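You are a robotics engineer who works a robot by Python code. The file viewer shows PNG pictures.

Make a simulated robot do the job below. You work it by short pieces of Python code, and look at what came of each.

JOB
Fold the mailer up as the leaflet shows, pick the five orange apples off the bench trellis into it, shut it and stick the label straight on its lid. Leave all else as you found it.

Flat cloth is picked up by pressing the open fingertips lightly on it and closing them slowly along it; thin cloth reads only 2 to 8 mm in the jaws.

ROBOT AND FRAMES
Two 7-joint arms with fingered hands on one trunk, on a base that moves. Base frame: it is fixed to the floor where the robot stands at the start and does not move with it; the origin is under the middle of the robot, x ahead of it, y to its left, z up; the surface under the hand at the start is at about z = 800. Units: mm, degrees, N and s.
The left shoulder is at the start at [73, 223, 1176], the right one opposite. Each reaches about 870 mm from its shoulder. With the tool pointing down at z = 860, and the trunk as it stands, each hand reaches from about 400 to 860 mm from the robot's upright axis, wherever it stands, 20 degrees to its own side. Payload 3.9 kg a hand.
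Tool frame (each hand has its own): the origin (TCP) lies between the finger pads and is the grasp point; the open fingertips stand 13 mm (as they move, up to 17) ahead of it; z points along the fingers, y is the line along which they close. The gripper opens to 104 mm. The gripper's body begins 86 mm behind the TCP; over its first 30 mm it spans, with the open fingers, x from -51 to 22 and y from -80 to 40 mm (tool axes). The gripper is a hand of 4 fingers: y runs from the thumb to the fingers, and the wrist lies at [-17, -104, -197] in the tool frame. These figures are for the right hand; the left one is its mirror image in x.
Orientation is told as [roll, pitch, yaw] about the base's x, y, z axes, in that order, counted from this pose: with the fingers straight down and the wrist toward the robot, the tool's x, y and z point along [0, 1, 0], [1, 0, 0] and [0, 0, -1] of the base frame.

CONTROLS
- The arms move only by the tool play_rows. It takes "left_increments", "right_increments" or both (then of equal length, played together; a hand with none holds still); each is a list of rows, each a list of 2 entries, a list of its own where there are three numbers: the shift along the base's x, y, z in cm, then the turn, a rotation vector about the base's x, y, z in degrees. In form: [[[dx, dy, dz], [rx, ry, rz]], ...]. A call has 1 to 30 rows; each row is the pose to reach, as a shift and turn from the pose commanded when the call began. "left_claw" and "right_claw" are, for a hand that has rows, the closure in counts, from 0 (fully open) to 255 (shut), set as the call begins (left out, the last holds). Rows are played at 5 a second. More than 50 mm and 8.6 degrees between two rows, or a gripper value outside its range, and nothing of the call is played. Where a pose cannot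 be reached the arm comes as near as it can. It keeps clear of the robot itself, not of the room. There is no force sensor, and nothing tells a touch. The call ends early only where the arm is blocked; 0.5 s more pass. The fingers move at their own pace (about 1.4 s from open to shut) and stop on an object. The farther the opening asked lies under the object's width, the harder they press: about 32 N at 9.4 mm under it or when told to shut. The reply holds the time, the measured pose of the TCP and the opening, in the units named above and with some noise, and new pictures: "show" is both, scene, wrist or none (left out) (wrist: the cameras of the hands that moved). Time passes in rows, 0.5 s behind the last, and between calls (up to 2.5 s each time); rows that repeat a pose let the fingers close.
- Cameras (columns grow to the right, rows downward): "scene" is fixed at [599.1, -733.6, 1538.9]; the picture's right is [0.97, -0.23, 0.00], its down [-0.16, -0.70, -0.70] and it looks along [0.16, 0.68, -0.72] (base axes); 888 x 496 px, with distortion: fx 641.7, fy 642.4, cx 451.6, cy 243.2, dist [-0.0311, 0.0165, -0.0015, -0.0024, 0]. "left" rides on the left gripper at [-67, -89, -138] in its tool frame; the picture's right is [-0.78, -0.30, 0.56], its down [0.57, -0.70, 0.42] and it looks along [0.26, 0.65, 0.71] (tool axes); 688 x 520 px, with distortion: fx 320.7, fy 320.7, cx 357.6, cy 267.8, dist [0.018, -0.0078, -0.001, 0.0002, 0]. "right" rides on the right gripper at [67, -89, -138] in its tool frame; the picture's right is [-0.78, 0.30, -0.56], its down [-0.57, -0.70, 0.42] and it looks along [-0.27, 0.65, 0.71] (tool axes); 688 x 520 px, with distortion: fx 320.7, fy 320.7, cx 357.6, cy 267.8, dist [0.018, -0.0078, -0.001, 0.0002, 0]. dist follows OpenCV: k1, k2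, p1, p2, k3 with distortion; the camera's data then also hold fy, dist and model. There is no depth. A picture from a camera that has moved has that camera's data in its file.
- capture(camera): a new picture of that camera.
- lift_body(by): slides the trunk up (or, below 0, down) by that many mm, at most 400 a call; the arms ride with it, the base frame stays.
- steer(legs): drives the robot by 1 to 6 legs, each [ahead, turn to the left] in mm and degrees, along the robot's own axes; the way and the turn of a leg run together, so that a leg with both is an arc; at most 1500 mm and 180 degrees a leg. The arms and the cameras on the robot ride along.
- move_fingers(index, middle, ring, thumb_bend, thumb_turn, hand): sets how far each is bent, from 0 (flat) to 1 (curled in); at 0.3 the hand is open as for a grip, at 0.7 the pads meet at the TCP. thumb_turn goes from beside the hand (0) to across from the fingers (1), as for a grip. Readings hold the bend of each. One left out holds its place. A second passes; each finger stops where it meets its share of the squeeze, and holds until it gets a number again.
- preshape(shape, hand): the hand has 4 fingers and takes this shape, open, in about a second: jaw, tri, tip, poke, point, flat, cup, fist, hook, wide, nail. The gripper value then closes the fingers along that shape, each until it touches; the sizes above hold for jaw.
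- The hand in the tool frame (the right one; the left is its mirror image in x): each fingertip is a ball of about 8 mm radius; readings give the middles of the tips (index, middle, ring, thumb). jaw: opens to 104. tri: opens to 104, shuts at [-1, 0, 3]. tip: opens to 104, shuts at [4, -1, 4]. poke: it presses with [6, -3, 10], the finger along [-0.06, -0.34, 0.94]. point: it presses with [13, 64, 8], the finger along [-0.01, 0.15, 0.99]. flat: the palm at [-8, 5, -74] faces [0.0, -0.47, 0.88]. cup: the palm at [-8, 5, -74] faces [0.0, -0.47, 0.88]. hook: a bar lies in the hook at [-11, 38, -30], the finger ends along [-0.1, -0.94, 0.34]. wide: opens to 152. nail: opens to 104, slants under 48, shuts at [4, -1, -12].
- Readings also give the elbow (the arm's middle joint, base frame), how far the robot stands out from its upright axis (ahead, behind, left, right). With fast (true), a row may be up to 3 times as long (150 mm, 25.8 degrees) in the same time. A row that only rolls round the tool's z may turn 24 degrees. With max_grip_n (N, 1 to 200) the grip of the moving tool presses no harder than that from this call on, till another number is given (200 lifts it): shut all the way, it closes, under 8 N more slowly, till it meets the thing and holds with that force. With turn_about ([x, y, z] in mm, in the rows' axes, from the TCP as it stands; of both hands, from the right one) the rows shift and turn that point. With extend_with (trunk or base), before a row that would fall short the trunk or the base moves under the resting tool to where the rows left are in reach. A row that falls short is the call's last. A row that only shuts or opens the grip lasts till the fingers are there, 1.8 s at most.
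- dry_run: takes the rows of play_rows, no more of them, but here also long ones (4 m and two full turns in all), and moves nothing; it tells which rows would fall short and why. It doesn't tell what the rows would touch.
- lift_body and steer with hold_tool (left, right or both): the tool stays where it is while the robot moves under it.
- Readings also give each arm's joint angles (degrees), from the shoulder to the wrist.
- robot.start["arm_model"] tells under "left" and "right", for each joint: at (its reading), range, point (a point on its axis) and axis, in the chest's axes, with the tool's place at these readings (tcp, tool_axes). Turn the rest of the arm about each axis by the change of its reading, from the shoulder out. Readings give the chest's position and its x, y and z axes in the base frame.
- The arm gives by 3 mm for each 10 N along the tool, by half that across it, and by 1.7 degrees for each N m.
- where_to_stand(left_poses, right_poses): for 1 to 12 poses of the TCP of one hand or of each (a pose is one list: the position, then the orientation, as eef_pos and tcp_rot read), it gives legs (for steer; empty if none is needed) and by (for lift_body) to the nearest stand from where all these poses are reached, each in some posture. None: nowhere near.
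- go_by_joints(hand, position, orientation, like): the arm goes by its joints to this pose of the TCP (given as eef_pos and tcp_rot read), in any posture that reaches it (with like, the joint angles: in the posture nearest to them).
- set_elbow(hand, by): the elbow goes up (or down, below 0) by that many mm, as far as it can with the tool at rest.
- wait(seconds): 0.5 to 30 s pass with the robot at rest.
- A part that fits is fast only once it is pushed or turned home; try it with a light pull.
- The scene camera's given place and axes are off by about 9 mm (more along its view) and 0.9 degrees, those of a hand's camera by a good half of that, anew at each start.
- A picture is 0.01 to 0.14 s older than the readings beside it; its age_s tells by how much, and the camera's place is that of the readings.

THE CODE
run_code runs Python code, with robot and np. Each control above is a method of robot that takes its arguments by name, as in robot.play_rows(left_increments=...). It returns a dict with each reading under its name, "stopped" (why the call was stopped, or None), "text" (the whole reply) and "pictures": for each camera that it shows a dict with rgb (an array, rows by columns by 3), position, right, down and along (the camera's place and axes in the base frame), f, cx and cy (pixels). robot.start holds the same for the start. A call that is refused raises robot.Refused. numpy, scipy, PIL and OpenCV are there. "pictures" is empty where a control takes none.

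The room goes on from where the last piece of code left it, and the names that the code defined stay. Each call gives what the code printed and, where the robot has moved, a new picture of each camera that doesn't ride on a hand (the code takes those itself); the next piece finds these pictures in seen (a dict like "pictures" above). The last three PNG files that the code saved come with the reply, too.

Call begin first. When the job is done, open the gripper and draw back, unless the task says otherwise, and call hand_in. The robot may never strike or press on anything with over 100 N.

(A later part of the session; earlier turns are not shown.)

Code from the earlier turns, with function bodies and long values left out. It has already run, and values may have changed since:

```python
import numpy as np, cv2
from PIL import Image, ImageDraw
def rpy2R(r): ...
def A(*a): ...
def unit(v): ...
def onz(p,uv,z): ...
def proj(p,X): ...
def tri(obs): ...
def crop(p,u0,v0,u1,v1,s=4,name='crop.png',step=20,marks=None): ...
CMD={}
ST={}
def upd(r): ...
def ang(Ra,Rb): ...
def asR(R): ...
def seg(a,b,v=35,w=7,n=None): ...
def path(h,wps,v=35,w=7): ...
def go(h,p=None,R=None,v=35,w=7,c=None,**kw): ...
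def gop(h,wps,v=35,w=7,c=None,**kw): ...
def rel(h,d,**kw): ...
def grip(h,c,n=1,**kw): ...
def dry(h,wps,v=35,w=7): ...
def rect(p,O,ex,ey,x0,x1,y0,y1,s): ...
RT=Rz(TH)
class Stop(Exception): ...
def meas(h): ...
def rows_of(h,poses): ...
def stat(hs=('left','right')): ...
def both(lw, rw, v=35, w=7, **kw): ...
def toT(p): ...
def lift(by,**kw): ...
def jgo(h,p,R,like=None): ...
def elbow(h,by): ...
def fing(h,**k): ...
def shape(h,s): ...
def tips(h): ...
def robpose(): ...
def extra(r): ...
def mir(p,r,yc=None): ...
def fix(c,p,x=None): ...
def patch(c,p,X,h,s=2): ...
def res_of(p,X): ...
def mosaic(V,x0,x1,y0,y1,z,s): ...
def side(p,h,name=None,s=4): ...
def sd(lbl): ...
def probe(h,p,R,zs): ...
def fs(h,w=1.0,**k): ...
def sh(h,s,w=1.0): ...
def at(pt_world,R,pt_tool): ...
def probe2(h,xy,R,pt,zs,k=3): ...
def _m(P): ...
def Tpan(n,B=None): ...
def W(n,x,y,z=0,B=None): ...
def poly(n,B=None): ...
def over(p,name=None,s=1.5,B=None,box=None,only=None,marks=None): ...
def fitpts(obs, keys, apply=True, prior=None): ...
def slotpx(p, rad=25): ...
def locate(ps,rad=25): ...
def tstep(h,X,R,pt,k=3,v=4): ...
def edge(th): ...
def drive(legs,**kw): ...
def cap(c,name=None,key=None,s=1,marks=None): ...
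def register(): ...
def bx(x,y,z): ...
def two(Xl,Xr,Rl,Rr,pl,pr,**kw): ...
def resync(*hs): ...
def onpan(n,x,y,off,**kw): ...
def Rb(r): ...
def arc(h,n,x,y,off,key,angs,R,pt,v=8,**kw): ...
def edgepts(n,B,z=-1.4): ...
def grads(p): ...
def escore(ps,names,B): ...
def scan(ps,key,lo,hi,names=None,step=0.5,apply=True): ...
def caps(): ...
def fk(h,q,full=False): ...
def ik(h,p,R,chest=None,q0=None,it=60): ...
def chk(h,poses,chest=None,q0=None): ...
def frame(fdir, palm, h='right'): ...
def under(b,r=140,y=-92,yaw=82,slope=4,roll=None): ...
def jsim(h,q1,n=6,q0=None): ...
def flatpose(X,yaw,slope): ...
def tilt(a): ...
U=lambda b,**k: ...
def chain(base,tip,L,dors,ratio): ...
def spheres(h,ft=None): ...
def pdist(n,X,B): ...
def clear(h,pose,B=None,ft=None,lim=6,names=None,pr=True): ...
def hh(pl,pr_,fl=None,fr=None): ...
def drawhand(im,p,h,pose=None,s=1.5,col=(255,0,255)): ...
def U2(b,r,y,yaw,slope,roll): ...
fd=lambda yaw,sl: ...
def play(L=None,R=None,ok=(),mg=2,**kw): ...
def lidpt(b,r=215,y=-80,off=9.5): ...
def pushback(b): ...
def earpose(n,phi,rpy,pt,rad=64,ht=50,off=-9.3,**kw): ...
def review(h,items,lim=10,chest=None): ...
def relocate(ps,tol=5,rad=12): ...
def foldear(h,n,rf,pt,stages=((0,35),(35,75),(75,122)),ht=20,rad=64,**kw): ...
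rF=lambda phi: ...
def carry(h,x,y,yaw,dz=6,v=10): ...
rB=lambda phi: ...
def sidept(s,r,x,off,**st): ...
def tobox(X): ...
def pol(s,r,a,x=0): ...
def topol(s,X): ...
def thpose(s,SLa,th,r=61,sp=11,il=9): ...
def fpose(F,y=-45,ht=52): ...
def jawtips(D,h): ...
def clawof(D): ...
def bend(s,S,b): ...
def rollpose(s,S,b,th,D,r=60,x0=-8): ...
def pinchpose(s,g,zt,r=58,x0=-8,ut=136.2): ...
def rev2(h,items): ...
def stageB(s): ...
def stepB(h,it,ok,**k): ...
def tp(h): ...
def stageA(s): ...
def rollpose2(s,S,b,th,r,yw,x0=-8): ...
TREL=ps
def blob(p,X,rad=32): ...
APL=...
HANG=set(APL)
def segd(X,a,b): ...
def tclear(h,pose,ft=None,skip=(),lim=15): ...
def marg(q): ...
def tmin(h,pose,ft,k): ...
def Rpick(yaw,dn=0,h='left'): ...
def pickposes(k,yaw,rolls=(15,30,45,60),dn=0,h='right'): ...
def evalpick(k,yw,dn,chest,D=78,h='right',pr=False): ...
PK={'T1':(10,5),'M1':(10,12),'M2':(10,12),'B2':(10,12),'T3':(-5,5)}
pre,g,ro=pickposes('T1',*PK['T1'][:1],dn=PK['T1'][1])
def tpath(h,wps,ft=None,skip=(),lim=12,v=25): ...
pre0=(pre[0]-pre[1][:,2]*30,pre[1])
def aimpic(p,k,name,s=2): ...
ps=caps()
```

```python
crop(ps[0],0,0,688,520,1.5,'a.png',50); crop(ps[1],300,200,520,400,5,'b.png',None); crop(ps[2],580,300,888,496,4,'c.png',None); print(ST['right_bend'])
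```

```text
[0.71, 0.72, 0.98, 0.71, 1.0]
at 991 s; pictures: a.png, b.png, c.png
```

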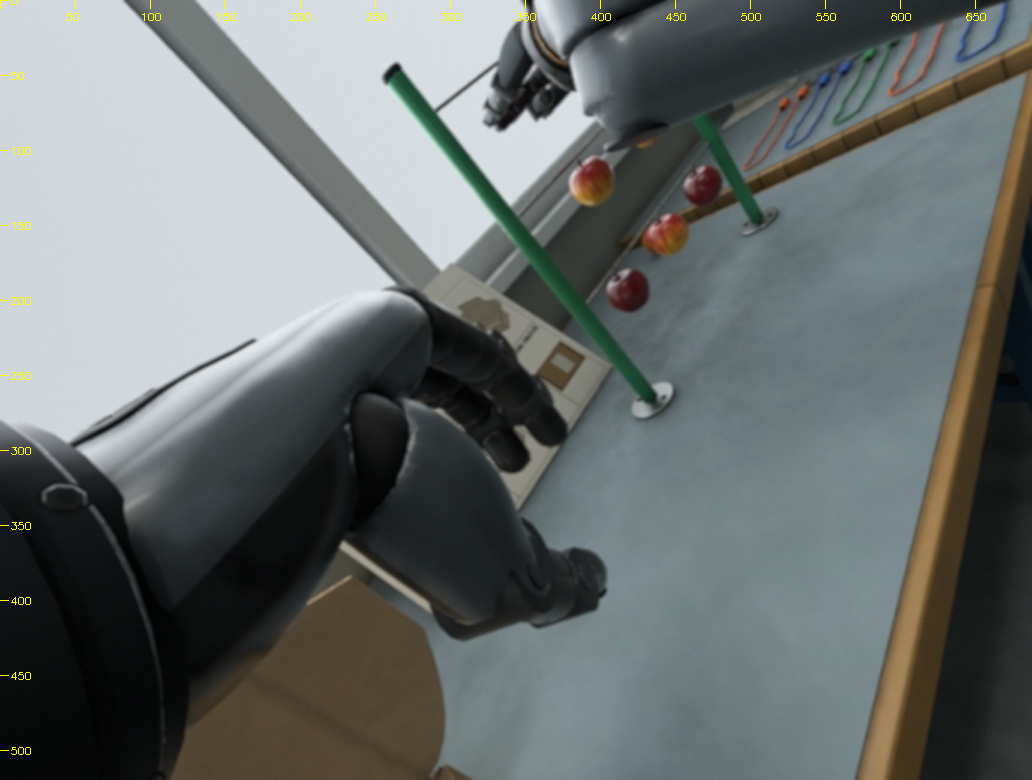

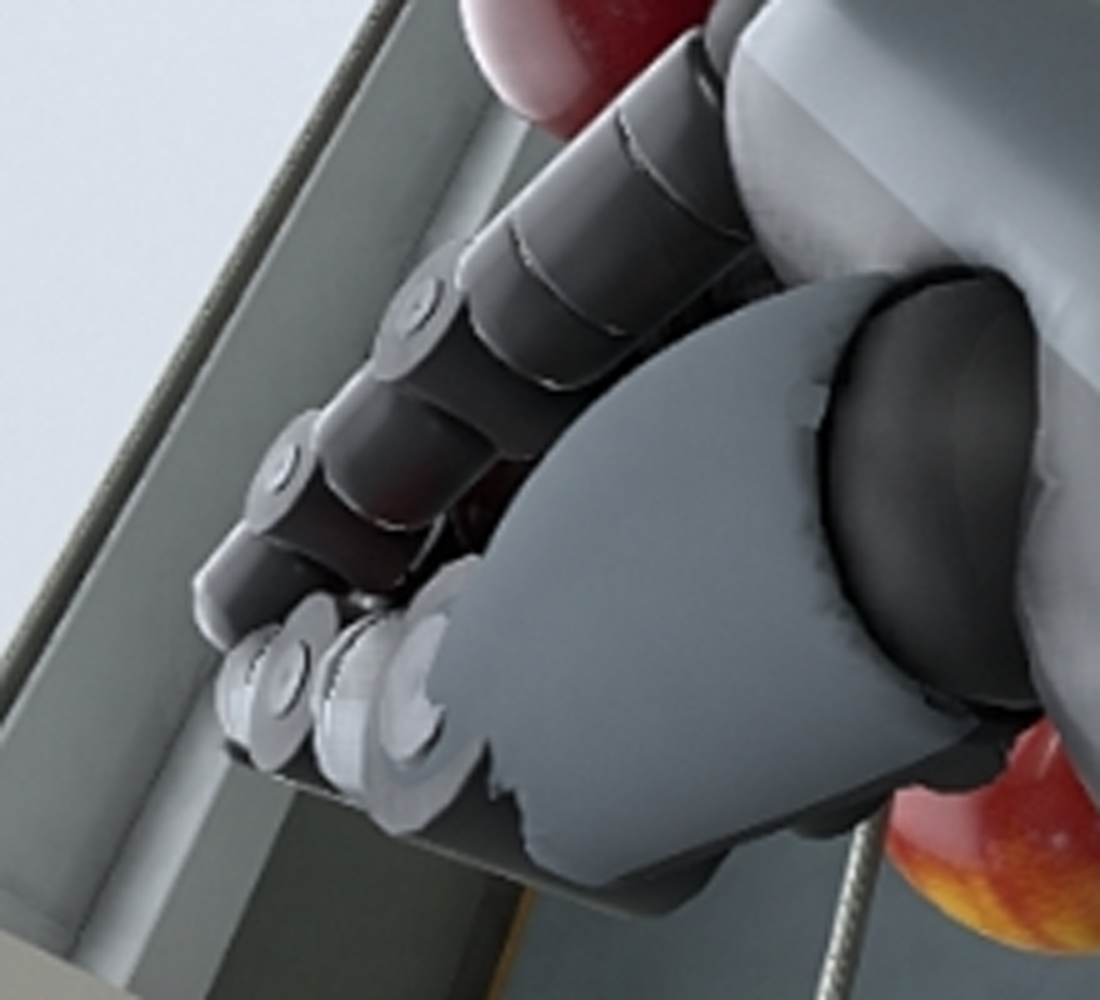

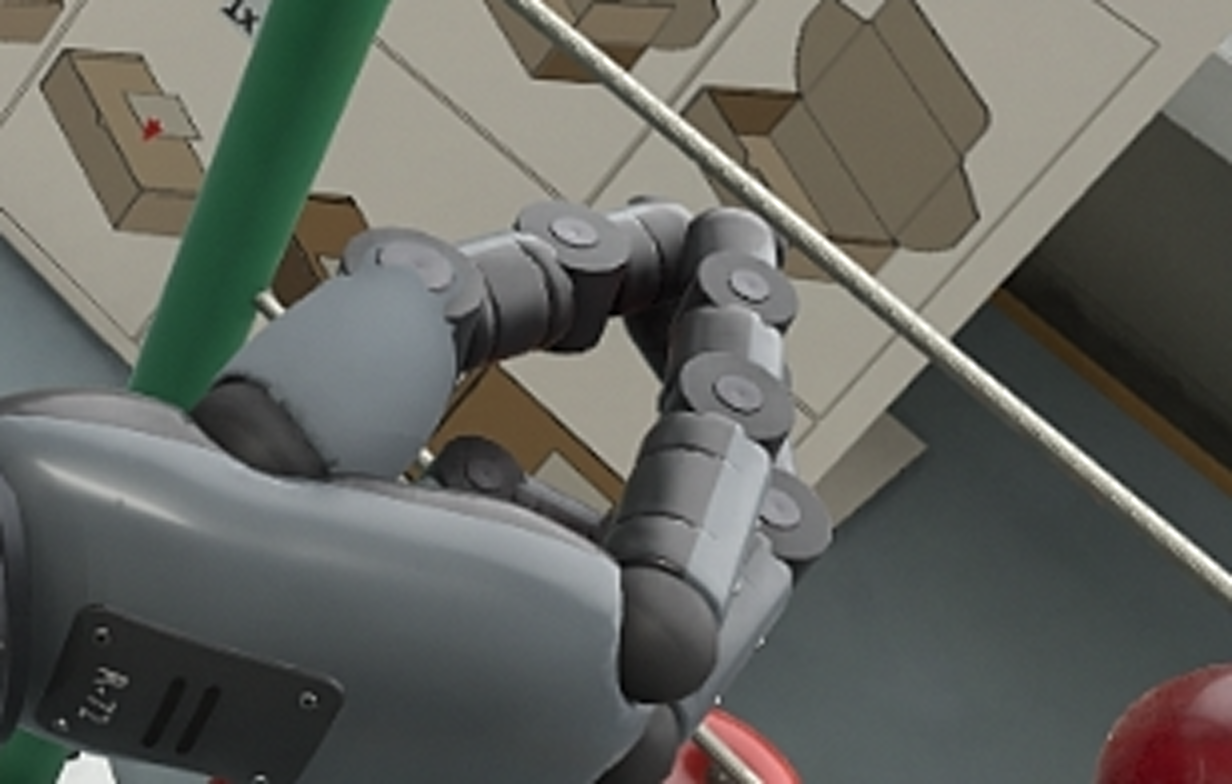

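```python
HANG.discard('T1'); FALL=ps
print(onz(ps[0],A(657,234)/1.5,825),onz(ps[1],A(395,297),825))
go('right',*pre0,v=15,max_grip_n=200)
ps=caps(); crop(ps[0],250,0,600,330,3,'a.png',50); crop(ps[1],0,0,688,520,1.5,'b.png',50)
```

```text
[  856.8 -1180.7   825. ] [ 1136.  -1172.1   825. ]
  R p=[ 517.8 -816.7 1167.1] rpy=[ 84.8   0.1 -79.7] err=[-1.2 -0.4 -0.6] aerr=0.4 gap=0.0 j=[-1, 15, -29, 124, -60, -67, 148] elb=[51, -902, 997] t=994.2
at 994 s; pictures: scene, a.png, b.png
```

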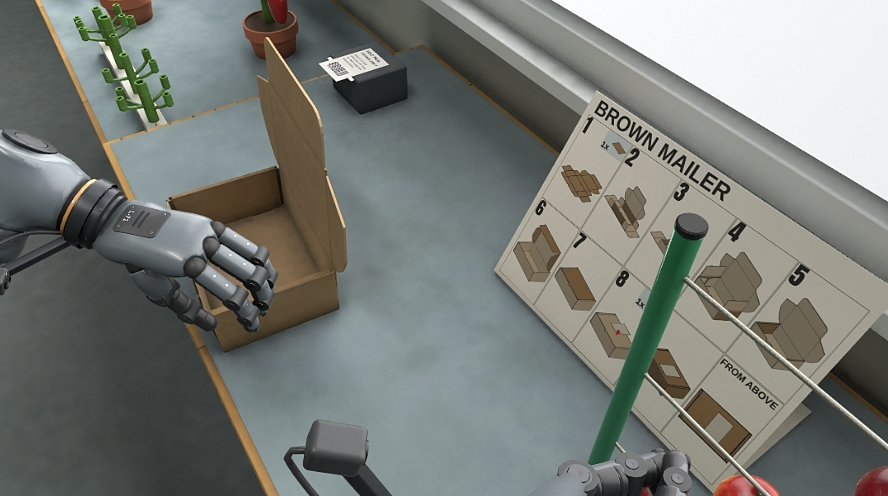

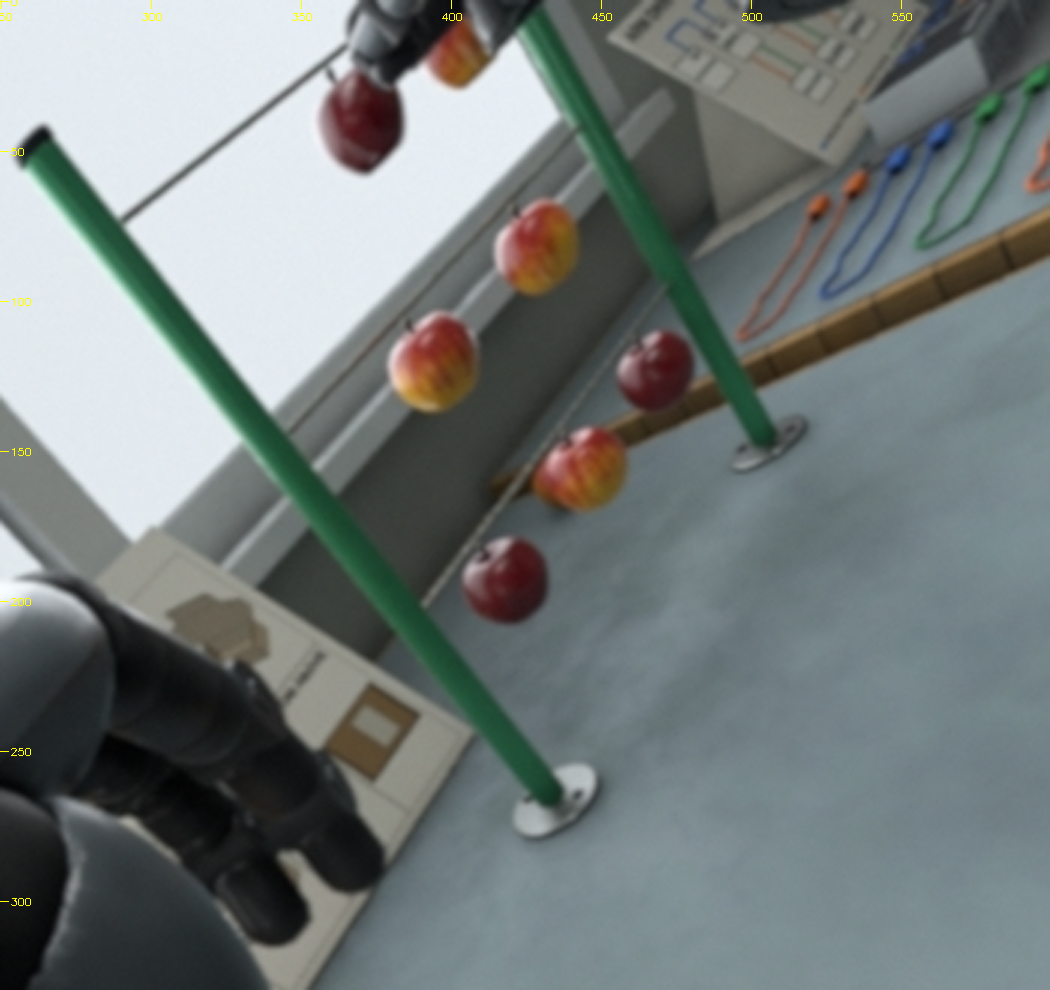

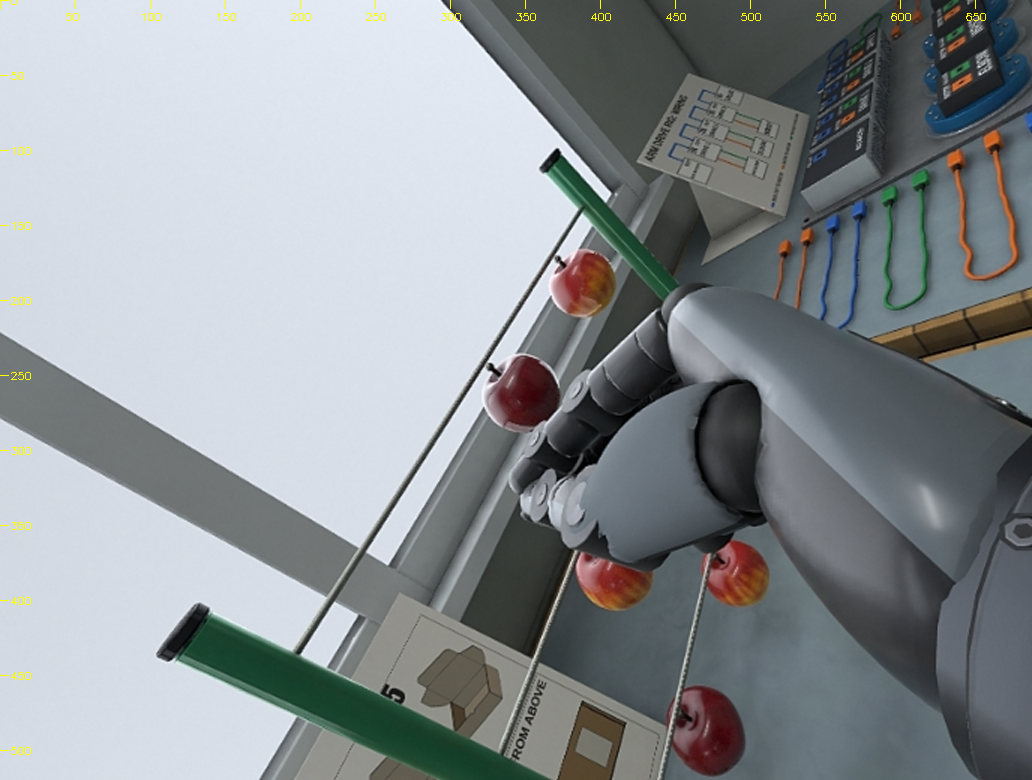

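```python
grip('right',80,n=2,quiet=True)
V=(A(440,-1060,1030),rpy2R([0,-30,-22]))
print(tpath('right',[V],lim=30))
go('right',*V,v=25)
ps=caps(); crop(ps[1],0,0,688,520,1.5,'b.png',50)
```

```text
[]
  R p=[  440.2 -1062.2  1029.2] rpy=[  0.  -29.7 -22.1] err=[ 0.2 -2.2 -0.8] aerr=0.3 gap=70.4 j=[-40, 73, 4, 128, -17, -44, 94] elb=[-64, -1112, 1219] t=1001.0
at 1001 s; pictures: scene, b.png
```

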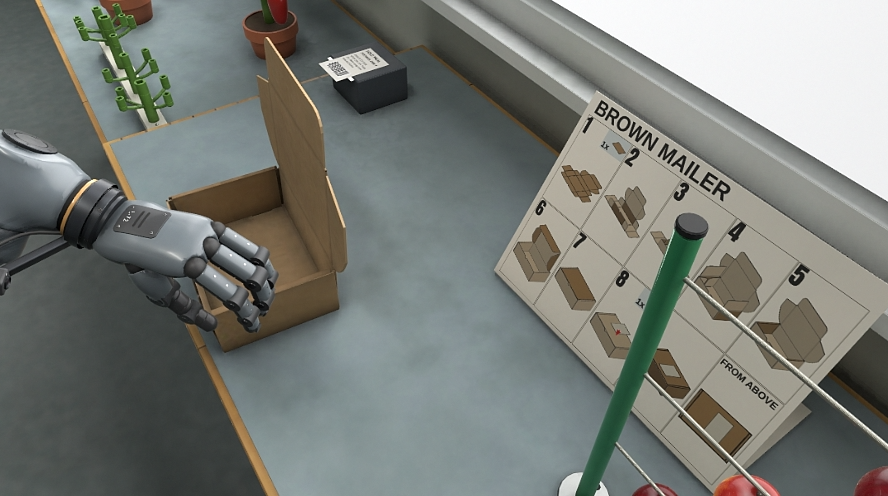

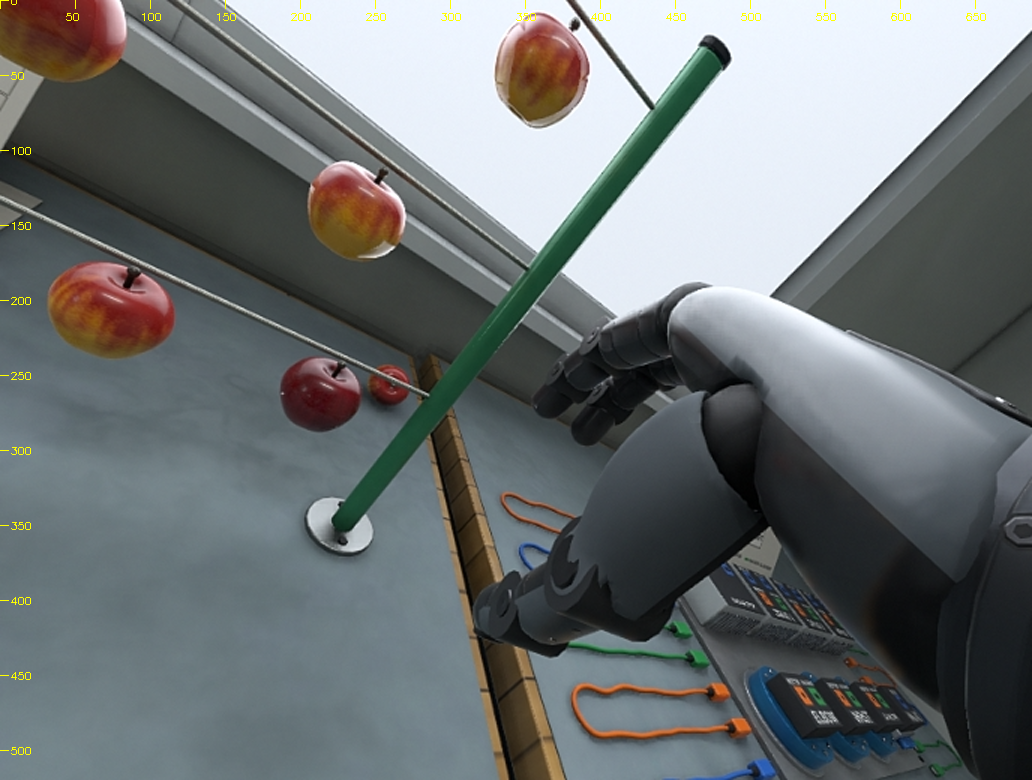

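```python
FA=onz(ps[1],A(389,385)/1.5,826); print(FA,tri([(ps[1],A(389,385)/1.5),(ps[0],A(436,159.5))]))
print('bench right end',onz(ps[1],A(413,359)/1.5,800),onz(ps[1],A(478,700)/1.5,800),'neighbour',onz(ps[1],A(440,356)/1.5,800))
print('M2',tri([(ps[1],A(356,210)/1.5),(TREL[0],A(545,209)/1.5),(ps[0],A(429,82))]),'T3',tri([(ps[1],A(542,70)/1.5),(TREL[0],A(505,116)/1.5)]))
crop(ps[1],225,225,295,285,12,'a.png',None); crop(ps[1],190,90,290,190,9,'b.png',None)
for k,box in (('M2',None),):
    d=np.linalg.norm(APL[k]-ps[1]['position']); print(d,proj(ps[1],[APL[k]+A(0,0,s) for s in (-24,0,24,29,35)]),proj(ps[1],[APL[k]+A(0,s,0) for s in (-27,27)]))
```

```text
[  845.4 -1155.1   826. ] (array([  847.7, -1155.7,   826.1]), [0.6, 0.4])
bench right end [ 1008.3 -1228.6   800. ] [  484.5 -1216.7   800. ] neighbour [ 1073.7 -1293.5   800. ]
M2 (array([ 621.3, -985.7, 1038. ]), [0.5, 0.5, 0.5]) T3 (array([  620.6, -1026.1,  1157.1]), [0.7, 0.3])
312.535411412432 [[225.6 163.9]
 [239.9 141. ]
 [254.9 116.9]
 [258.2 111.7]
 [262.1 105.4]] [[267.7 159.6]
 [208.6 120.1]]
at 1001 s; pictures: a.png, b.png
```

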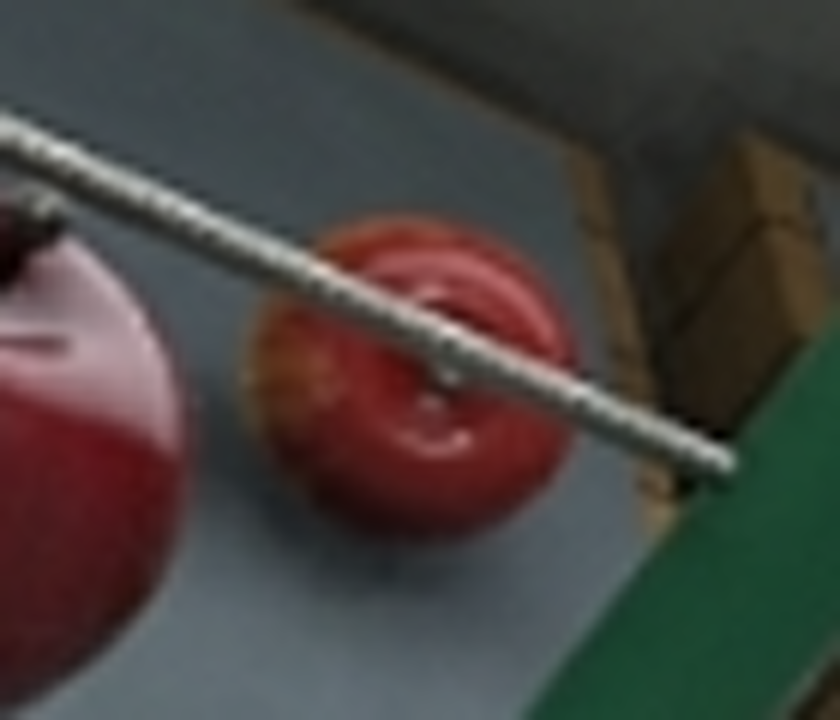

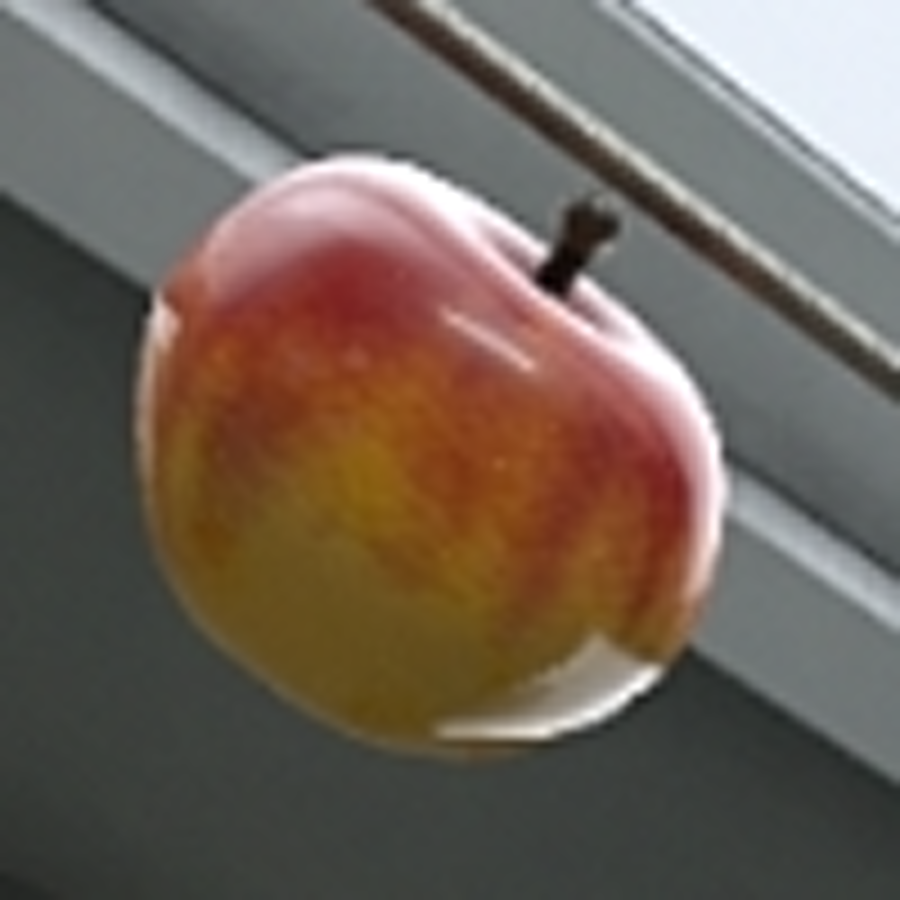

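```python
sc=FALL[2]; st=sc['st']; P=RT.T@np.array(st['right_eef_pos']); Rr=RT.T@rpy2R(st['right_tcp_rot']); T=P+np.array(st['right_fingertips'])@Rr.T
im=crop(sc,640,300,820,460,6,None,20,marks=T).copy(); im0=crop(TREL[2],640,300,820,460,6,None,20)
Image.fromarray(cv2.addWeighted(im,.6,im0,.4,0)).save('a.png')
def silh(p,X,rmin=17,rmax=32,name=None):
    o=p['position']; d=np.linalg.norm(X-o); a=unit(X-o); e1=unit(np.cross(a,[0,0,1])); e2=np.cross(e1,a)
    g=np.arange(-40,40.01,.25); U,Vv=np.meshgrid(g,-g); Pp=X+U.reshape(-1,1)*e1+Vv.reshape(-1,1)*e2
    uv=proj(p,Pp).reshape(U.shape+(2,)).astype(np.float32); I=cv2.remap(p['rgb'],uv[...,0],uv[...,1],cv2.INTER_CUBIC)
    J=I.copy()
    for k in range(-30,31,10):
        c=int((k+40)*4); cv2.line(J,(c,0),(c,6),(0,255,255),1); cv2.line(J,(0,c),(6,c),(0,255,255),1)
    cv2.circle(J,(160,160),100,(0,255,255),1); cv2.drawMarker(J,(160,160),(0,255,255),cv2.MARKER_CROSS,12,1)
    return J
rows=[]
for k in ('T3','M1','M2','B2'):
    rows.append(np.hstack([silh(p,APL[k]) for p in (TREL[1],TREL[0],ps[1],ps[0])]))
Image.fromarray(np.vstack(rows)).save('b.png')
```

```text
at 1001 s; pictures: a.png, b.png
```

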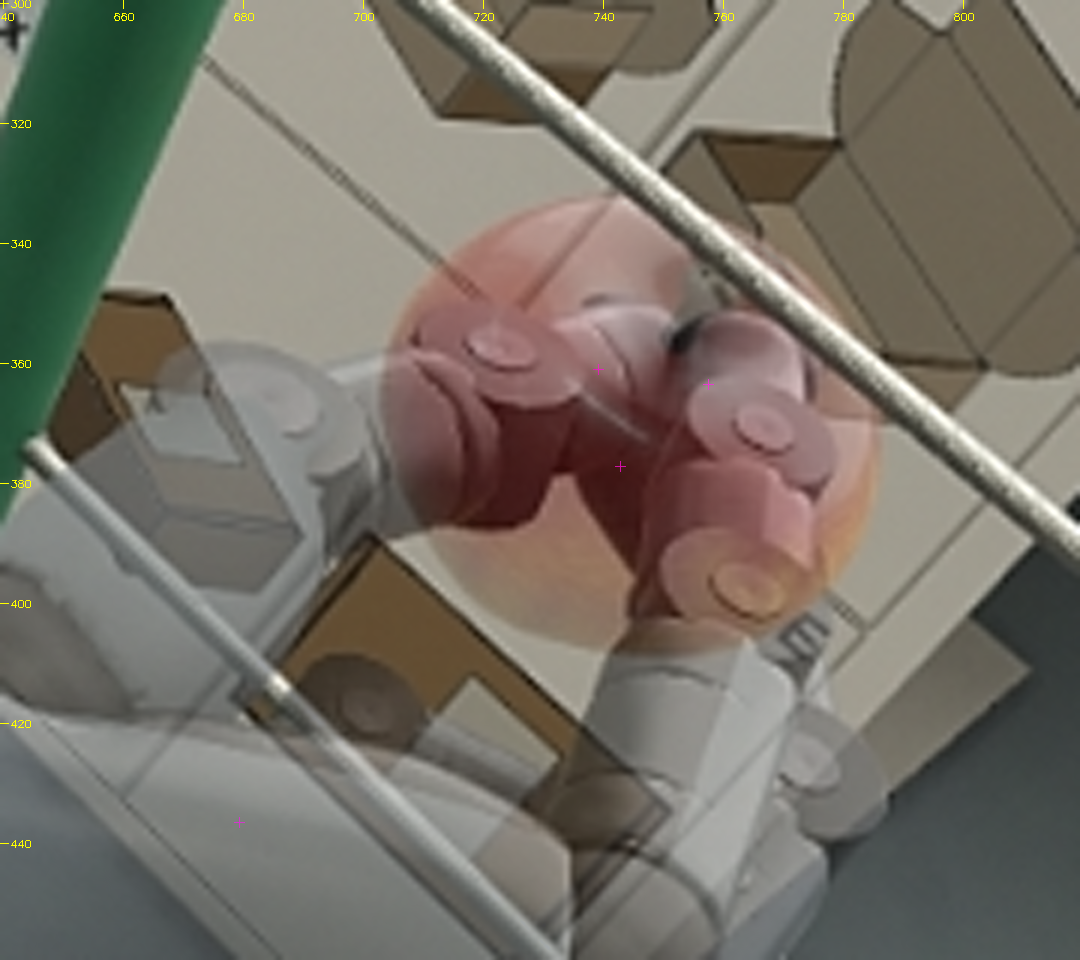

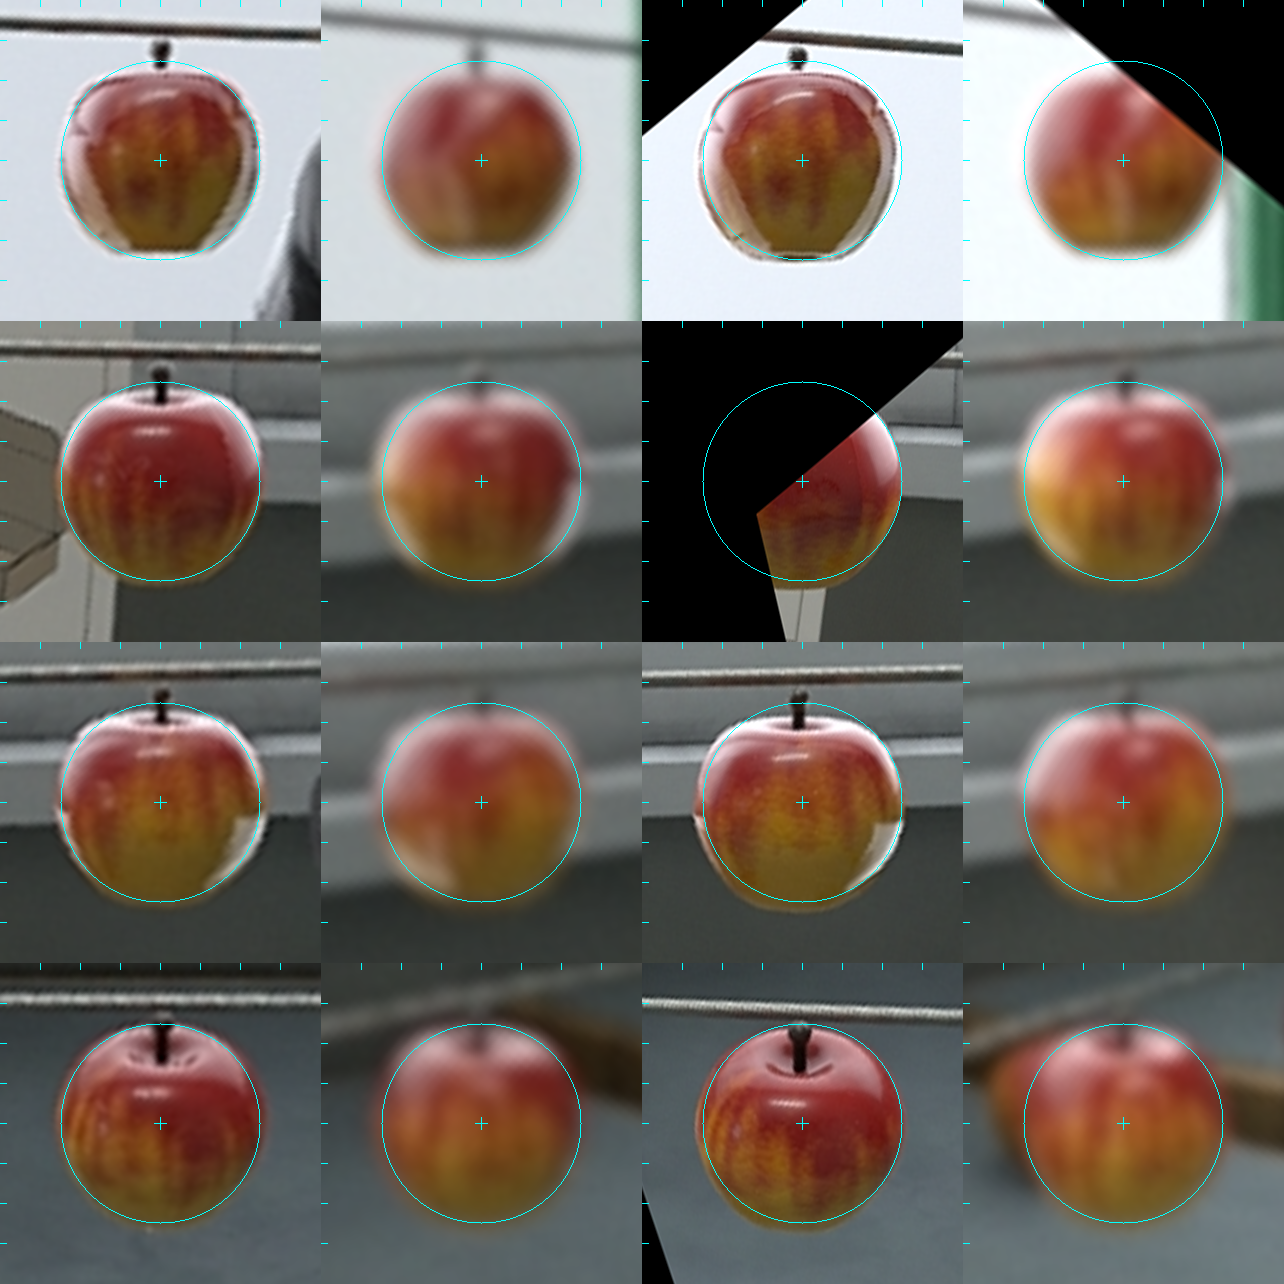

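```python
for k in APL: APL[k]=APL[k]+A(-.5,.3,-1.3)
APL['M2']=A(623.5,-987.8,1036.8)
GP=A(-2,0,0)
pre,g,ro=pickposes('B2',8,dn=10); pre0=(pre[0]-pre[1][:,2]*30,pre[1])
go('right',A(470,-1000,1070),rpy2R([0,-35,-15]),v=25,quiet=True)
lift(-110); sh('right','jaw',1.2); grip('right',92,n=3); print(ST['right_fingertips'])
print(tpath('right',[pre0,pre,g],skip=['B2'],lim=20),dry('right',[pre0,pre,g]+ro[:3])[:250])
go('right',*pre0,v=25); go('right',*pre,v=15,quiet=True); upd(robot.wait(seconds=.6))
V1=[cap('right') for i in range(2)]; V2=cap('left')
Image.fromarray(np.hstack([silh(p,APL['B2']) for p in V1+[V2]])).resize((1440,480)).save('a.png'); crop(V2,0,0,688,520,1.5,'b.png',50)
```

```text
jaw [0.31, 0.3, 0.3, 0.36, 0.98] [[12.8, 59.2, 2.9], [-10.8, 58.8, 3.9], [-34.9, 58.6, 0.7], [0.3, -60.5, 1.2]]
  R p=[  471.6 -1000.6   959.4] rpy=[  0.2 -35.1 -15.1] err=[ 1.7 -0.9  0.4] aerr=0.1 gap=68.0 j=[-31, 75, -2, 132, -20, -46, 94] elb=[-33, -1120, 1106] t=1008.0
[[10.0, 40.2, 4.3], [-11.0, 41.4, 3.8], [-32.7, 41.7, 0.2], [-0.3, -41.6, 3.1]]
[(17, 'wire953:idx3=14'), (18, 'wire953:idx2=13')] every row is in reach
right fingertips at the last pose, as now bent (base frame): [[907.0, -683.0, 925.0], [891.0, -690.0, 913.0], [873.0, -699.0, 904.0], [863.0, -612.0, 928.0]]
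  R p=[ 515.8 -927.2  938.3] rpy=[ 79.7  -0.1 -81.8] err=[-0.3  0.5  0.5] aerr=0.4 gap=68.1 j=[-16, 13, -13, 114, -62, -43, 156] elb=[-29, -898, 891] t=1011.0
at 1013 s; pictures: scene, a.png, b.png
```

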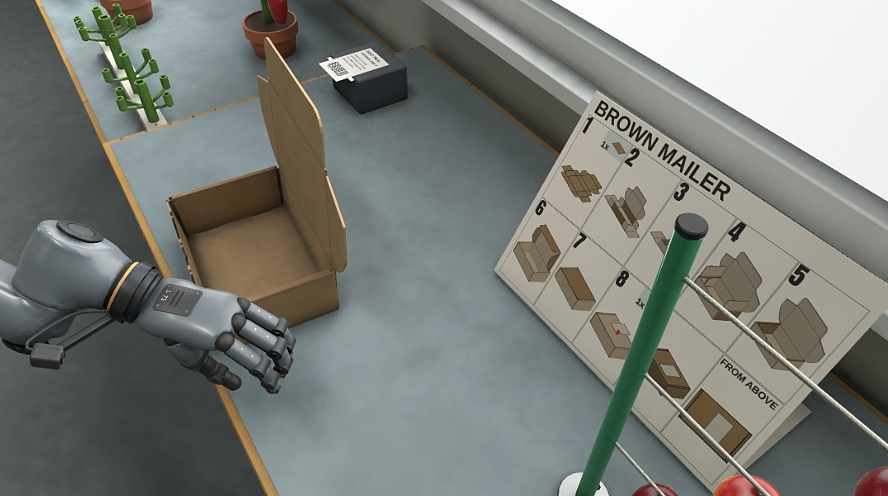

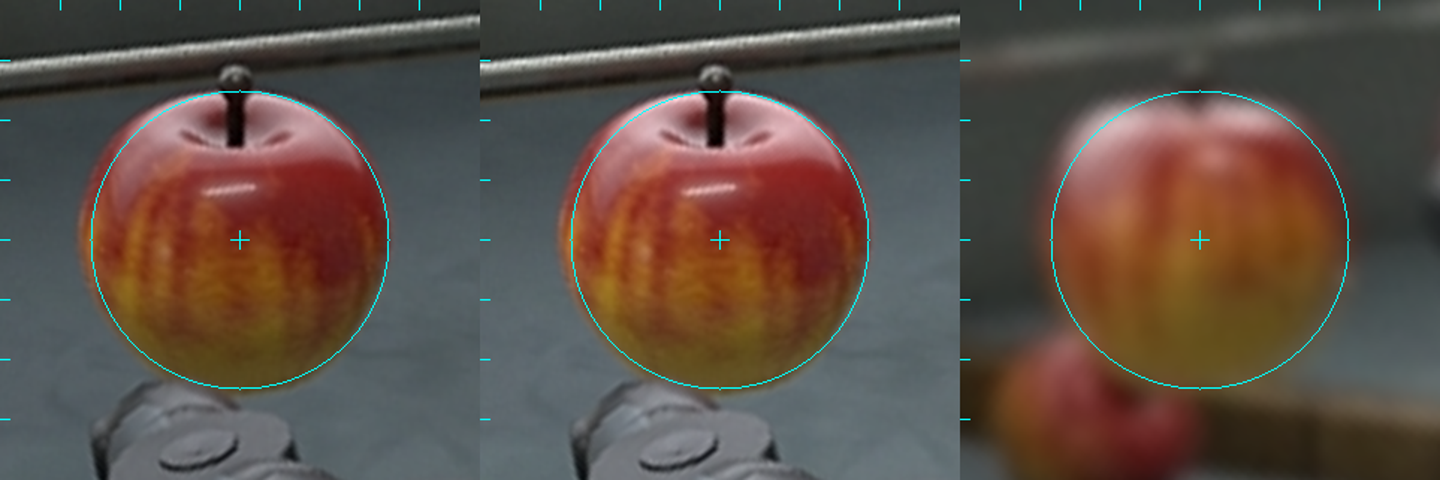

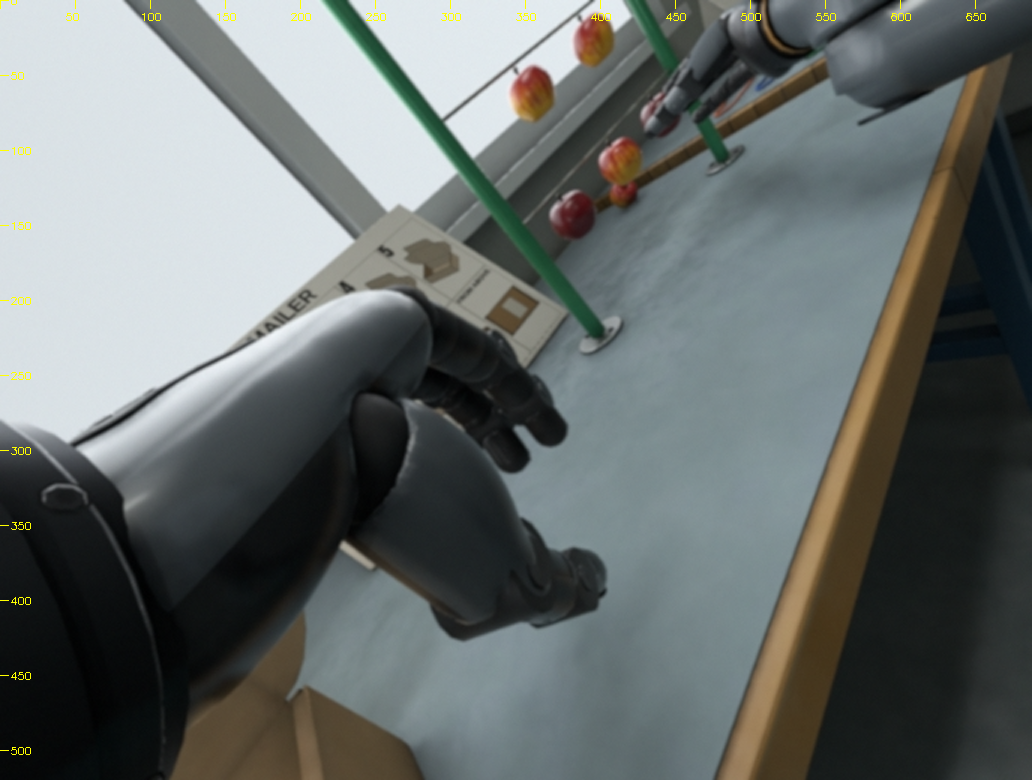

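```python
APL['B2']=APL['B2']+A(0,.8,0)
pre,g,ro=pickposes('B2',8,dn=10)
def avgerr(h,n=5):
    e=[]
    for i in range(n): upd(robot.capture(camera=h)); e.append(meas(h)[0]-CMD[h][0])
    return np.mean(e,0)
def settle(h,pose,**k):
    go(h,*pose,v=8,quiet=True,**k); upd(robot.wait(seconds=.5)); e=avgerr(h)
    if np.linalg.norm(e)>.6:
        CMD[h]=(CMD[h][0]+e,CMD[h][1]); go(h,*pose,v=8,quiet=True,**k); upd(robot.wait(seconds=.5))
    print('settle',e,avgerr(h))
settle('right',g)
ims=[]
def shot(k):
    p=cap('right'); ims.append(crop(p,305,255,425,385,4,None,None)); print(ST['right_finger_gap'],ST['right_fingertips'],ST['right_bend'],meas('right')[0]-CMD['right'][0]); return p
shot('B2')
for c in (104,113): grip('right',c,n=2,max_grip_n=5,quiet=True); shot('B2')
Image.fromarray(np.hstack(ims)).save('a.png')
```

```text
settle [ 0.9 -0.4  2.1] [-1.8 -0.7 -1.4]
68.1 [[11.2, 41.4, 4.2], [-11.0, 41.4, 3.8], [-32.7, 41.7, 0.2], [-0.3, -41.6, 3.1]] [0.45, 0.44, 0.44, 0.43, 0.99] [-1.8 -0.7 -1.4]
61.3 [[10.0, 37.8, 4.1], [-10.8, 38.6, 4.0], [-32.4, 39.4, 0.1], [0.7, -38.7, 3.4]] [0.46, 0.46, 0.46, 0.47, 1.0] [-1.8 -0.7 -1.3]
57.4 [[10.9, 35.9, 4.3], [-11.6, 37.3, 3.8], [-32.4, 37.9, 0.3], [0.0, -36.7, 2.8]] [0.48, 0.48, 0.48, 0.48, 1.0] [-1.8 -0.7 -1.3]
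at 1019 s; pictures: scene, a.png
```

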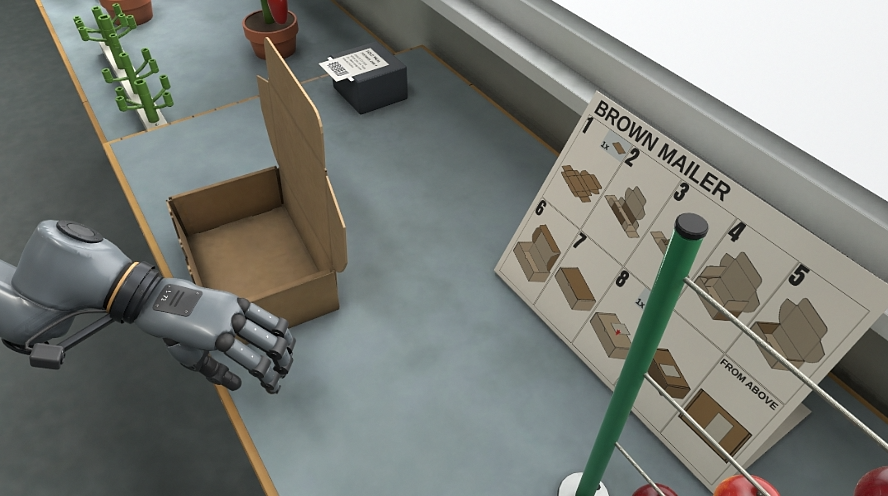

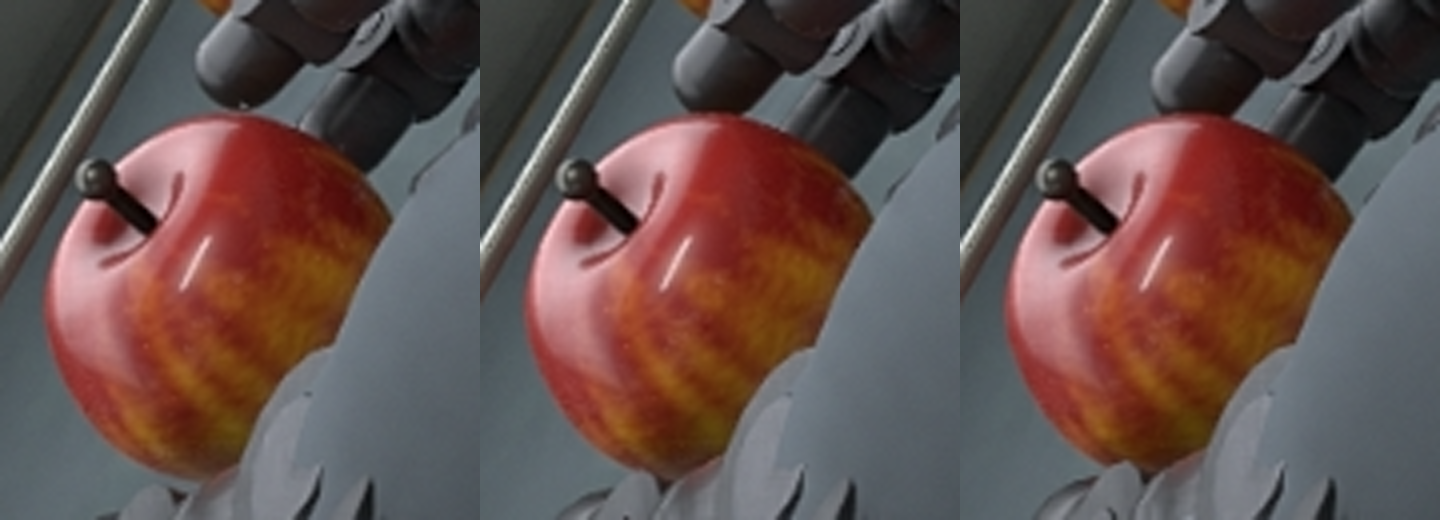

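```python
ims=[]
for c in (122,131,140): grip('right',c,n=2,max_grip_n=5,quiet=True); shot('B2')
Image.fromarray(np.hstack(ims)).save('a.png')
```

```text
54.4 [[9.9, 35.8, 4.1], [-10.2, 35.1, 4.1], [-32.7, 35.2, 0.4], [-1.1, -36.5, 2.6]] [0.49, 0.49, 0.49, 0.49, 1.0] [-1.8 -0.7 -1.3]
49.9 [[10.1, 32.1, 3.9], [-10.9, 33.7, 4.2], [-32.5, 33.2, 0.4], [-0.7, -34.4, 2.8]] [0.51, 0.51, 0.5, 0.51, 1.0] [-1.7 -0.6 -1.4]
48.3 [[10.1, 32.1, 3.9], [-10.3, 31.6, 3.2], [-31.9, 31.7, 0.6], [-0.1, -32.8, 2.6]] [0.51, 0.52, 0.52, 0.52, 1.0] [-1.7 -0.4 -1.3]
at 1021 s; pictures: scene, a.png
```

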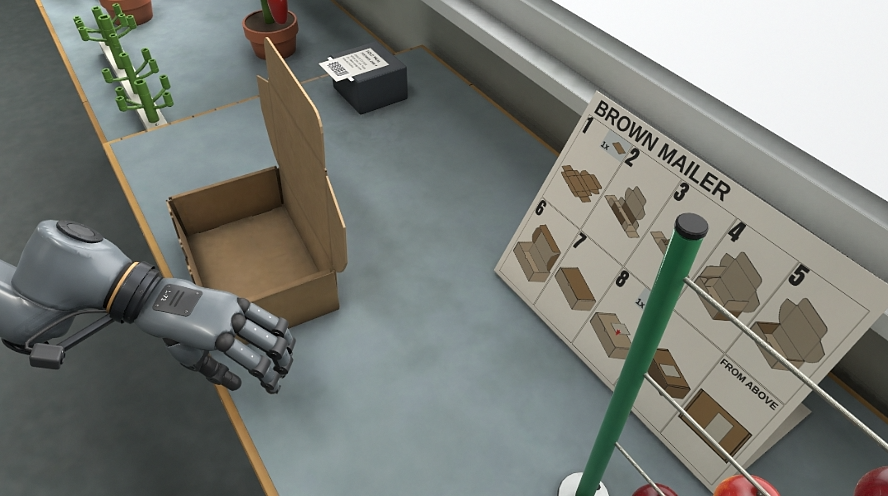

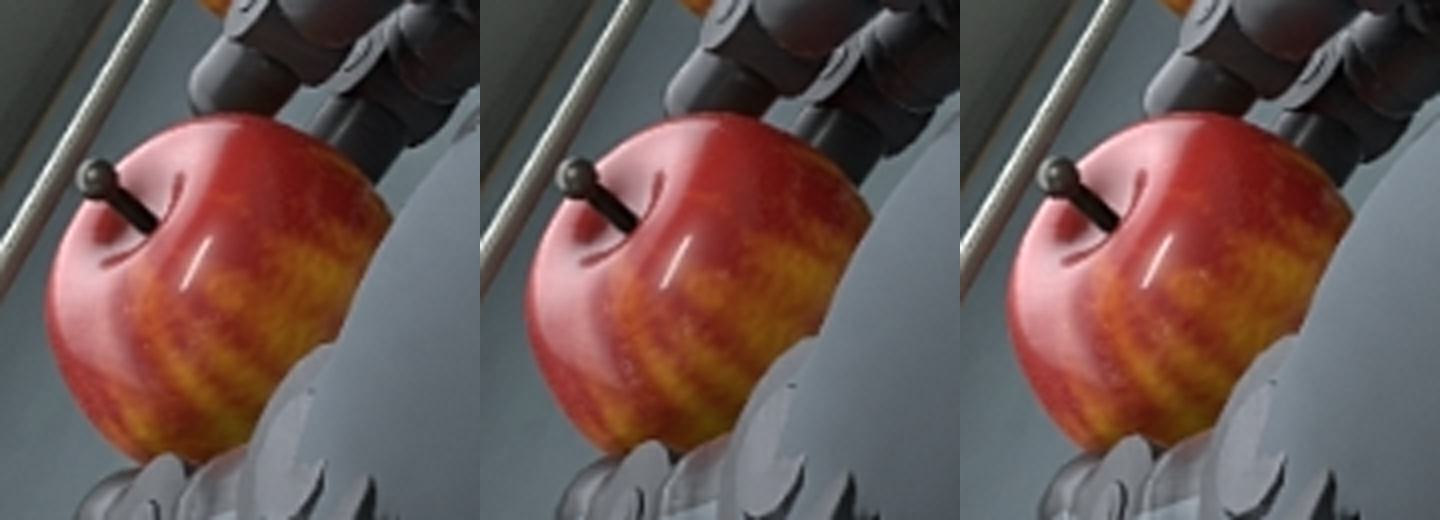

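```python
ims=[]
grip('right',149,n=2,max_grip_n=5,quiet=True); shot('B2')
grip('right',158,n=2,max_grip_n=5,quiet=True); shot('B2')
if ST['right_finger_gap']>45:
    grip('right',167,n=2,max_grip_n=8,quiet=True); shot('B2')
Image.fromarray(np.hstack(ims)).save('a.png')
```

```text
45.2 [[10.8, 30.7, 3.7], [-10.3, 28.8, 3.1], [-32.4, 24.4, 0.2], [0.1, -31.1, 2.3]] [0.52, 0.54, 0.57, 0.53, 1.0] [-1.6 -0.5 -1.6]
44.5 [[10.8, 30.7, 3.7], [-11.7, 29.1, 4.4], [-32.3, 23.7, 0.1], [0.1, -31.1, 2.3]] [0.52, 0.54, 0.58, 0.53, 1.0] [-1.6 -0.5 -1.5]
at 1022 s; pictures: scene, a.png
```

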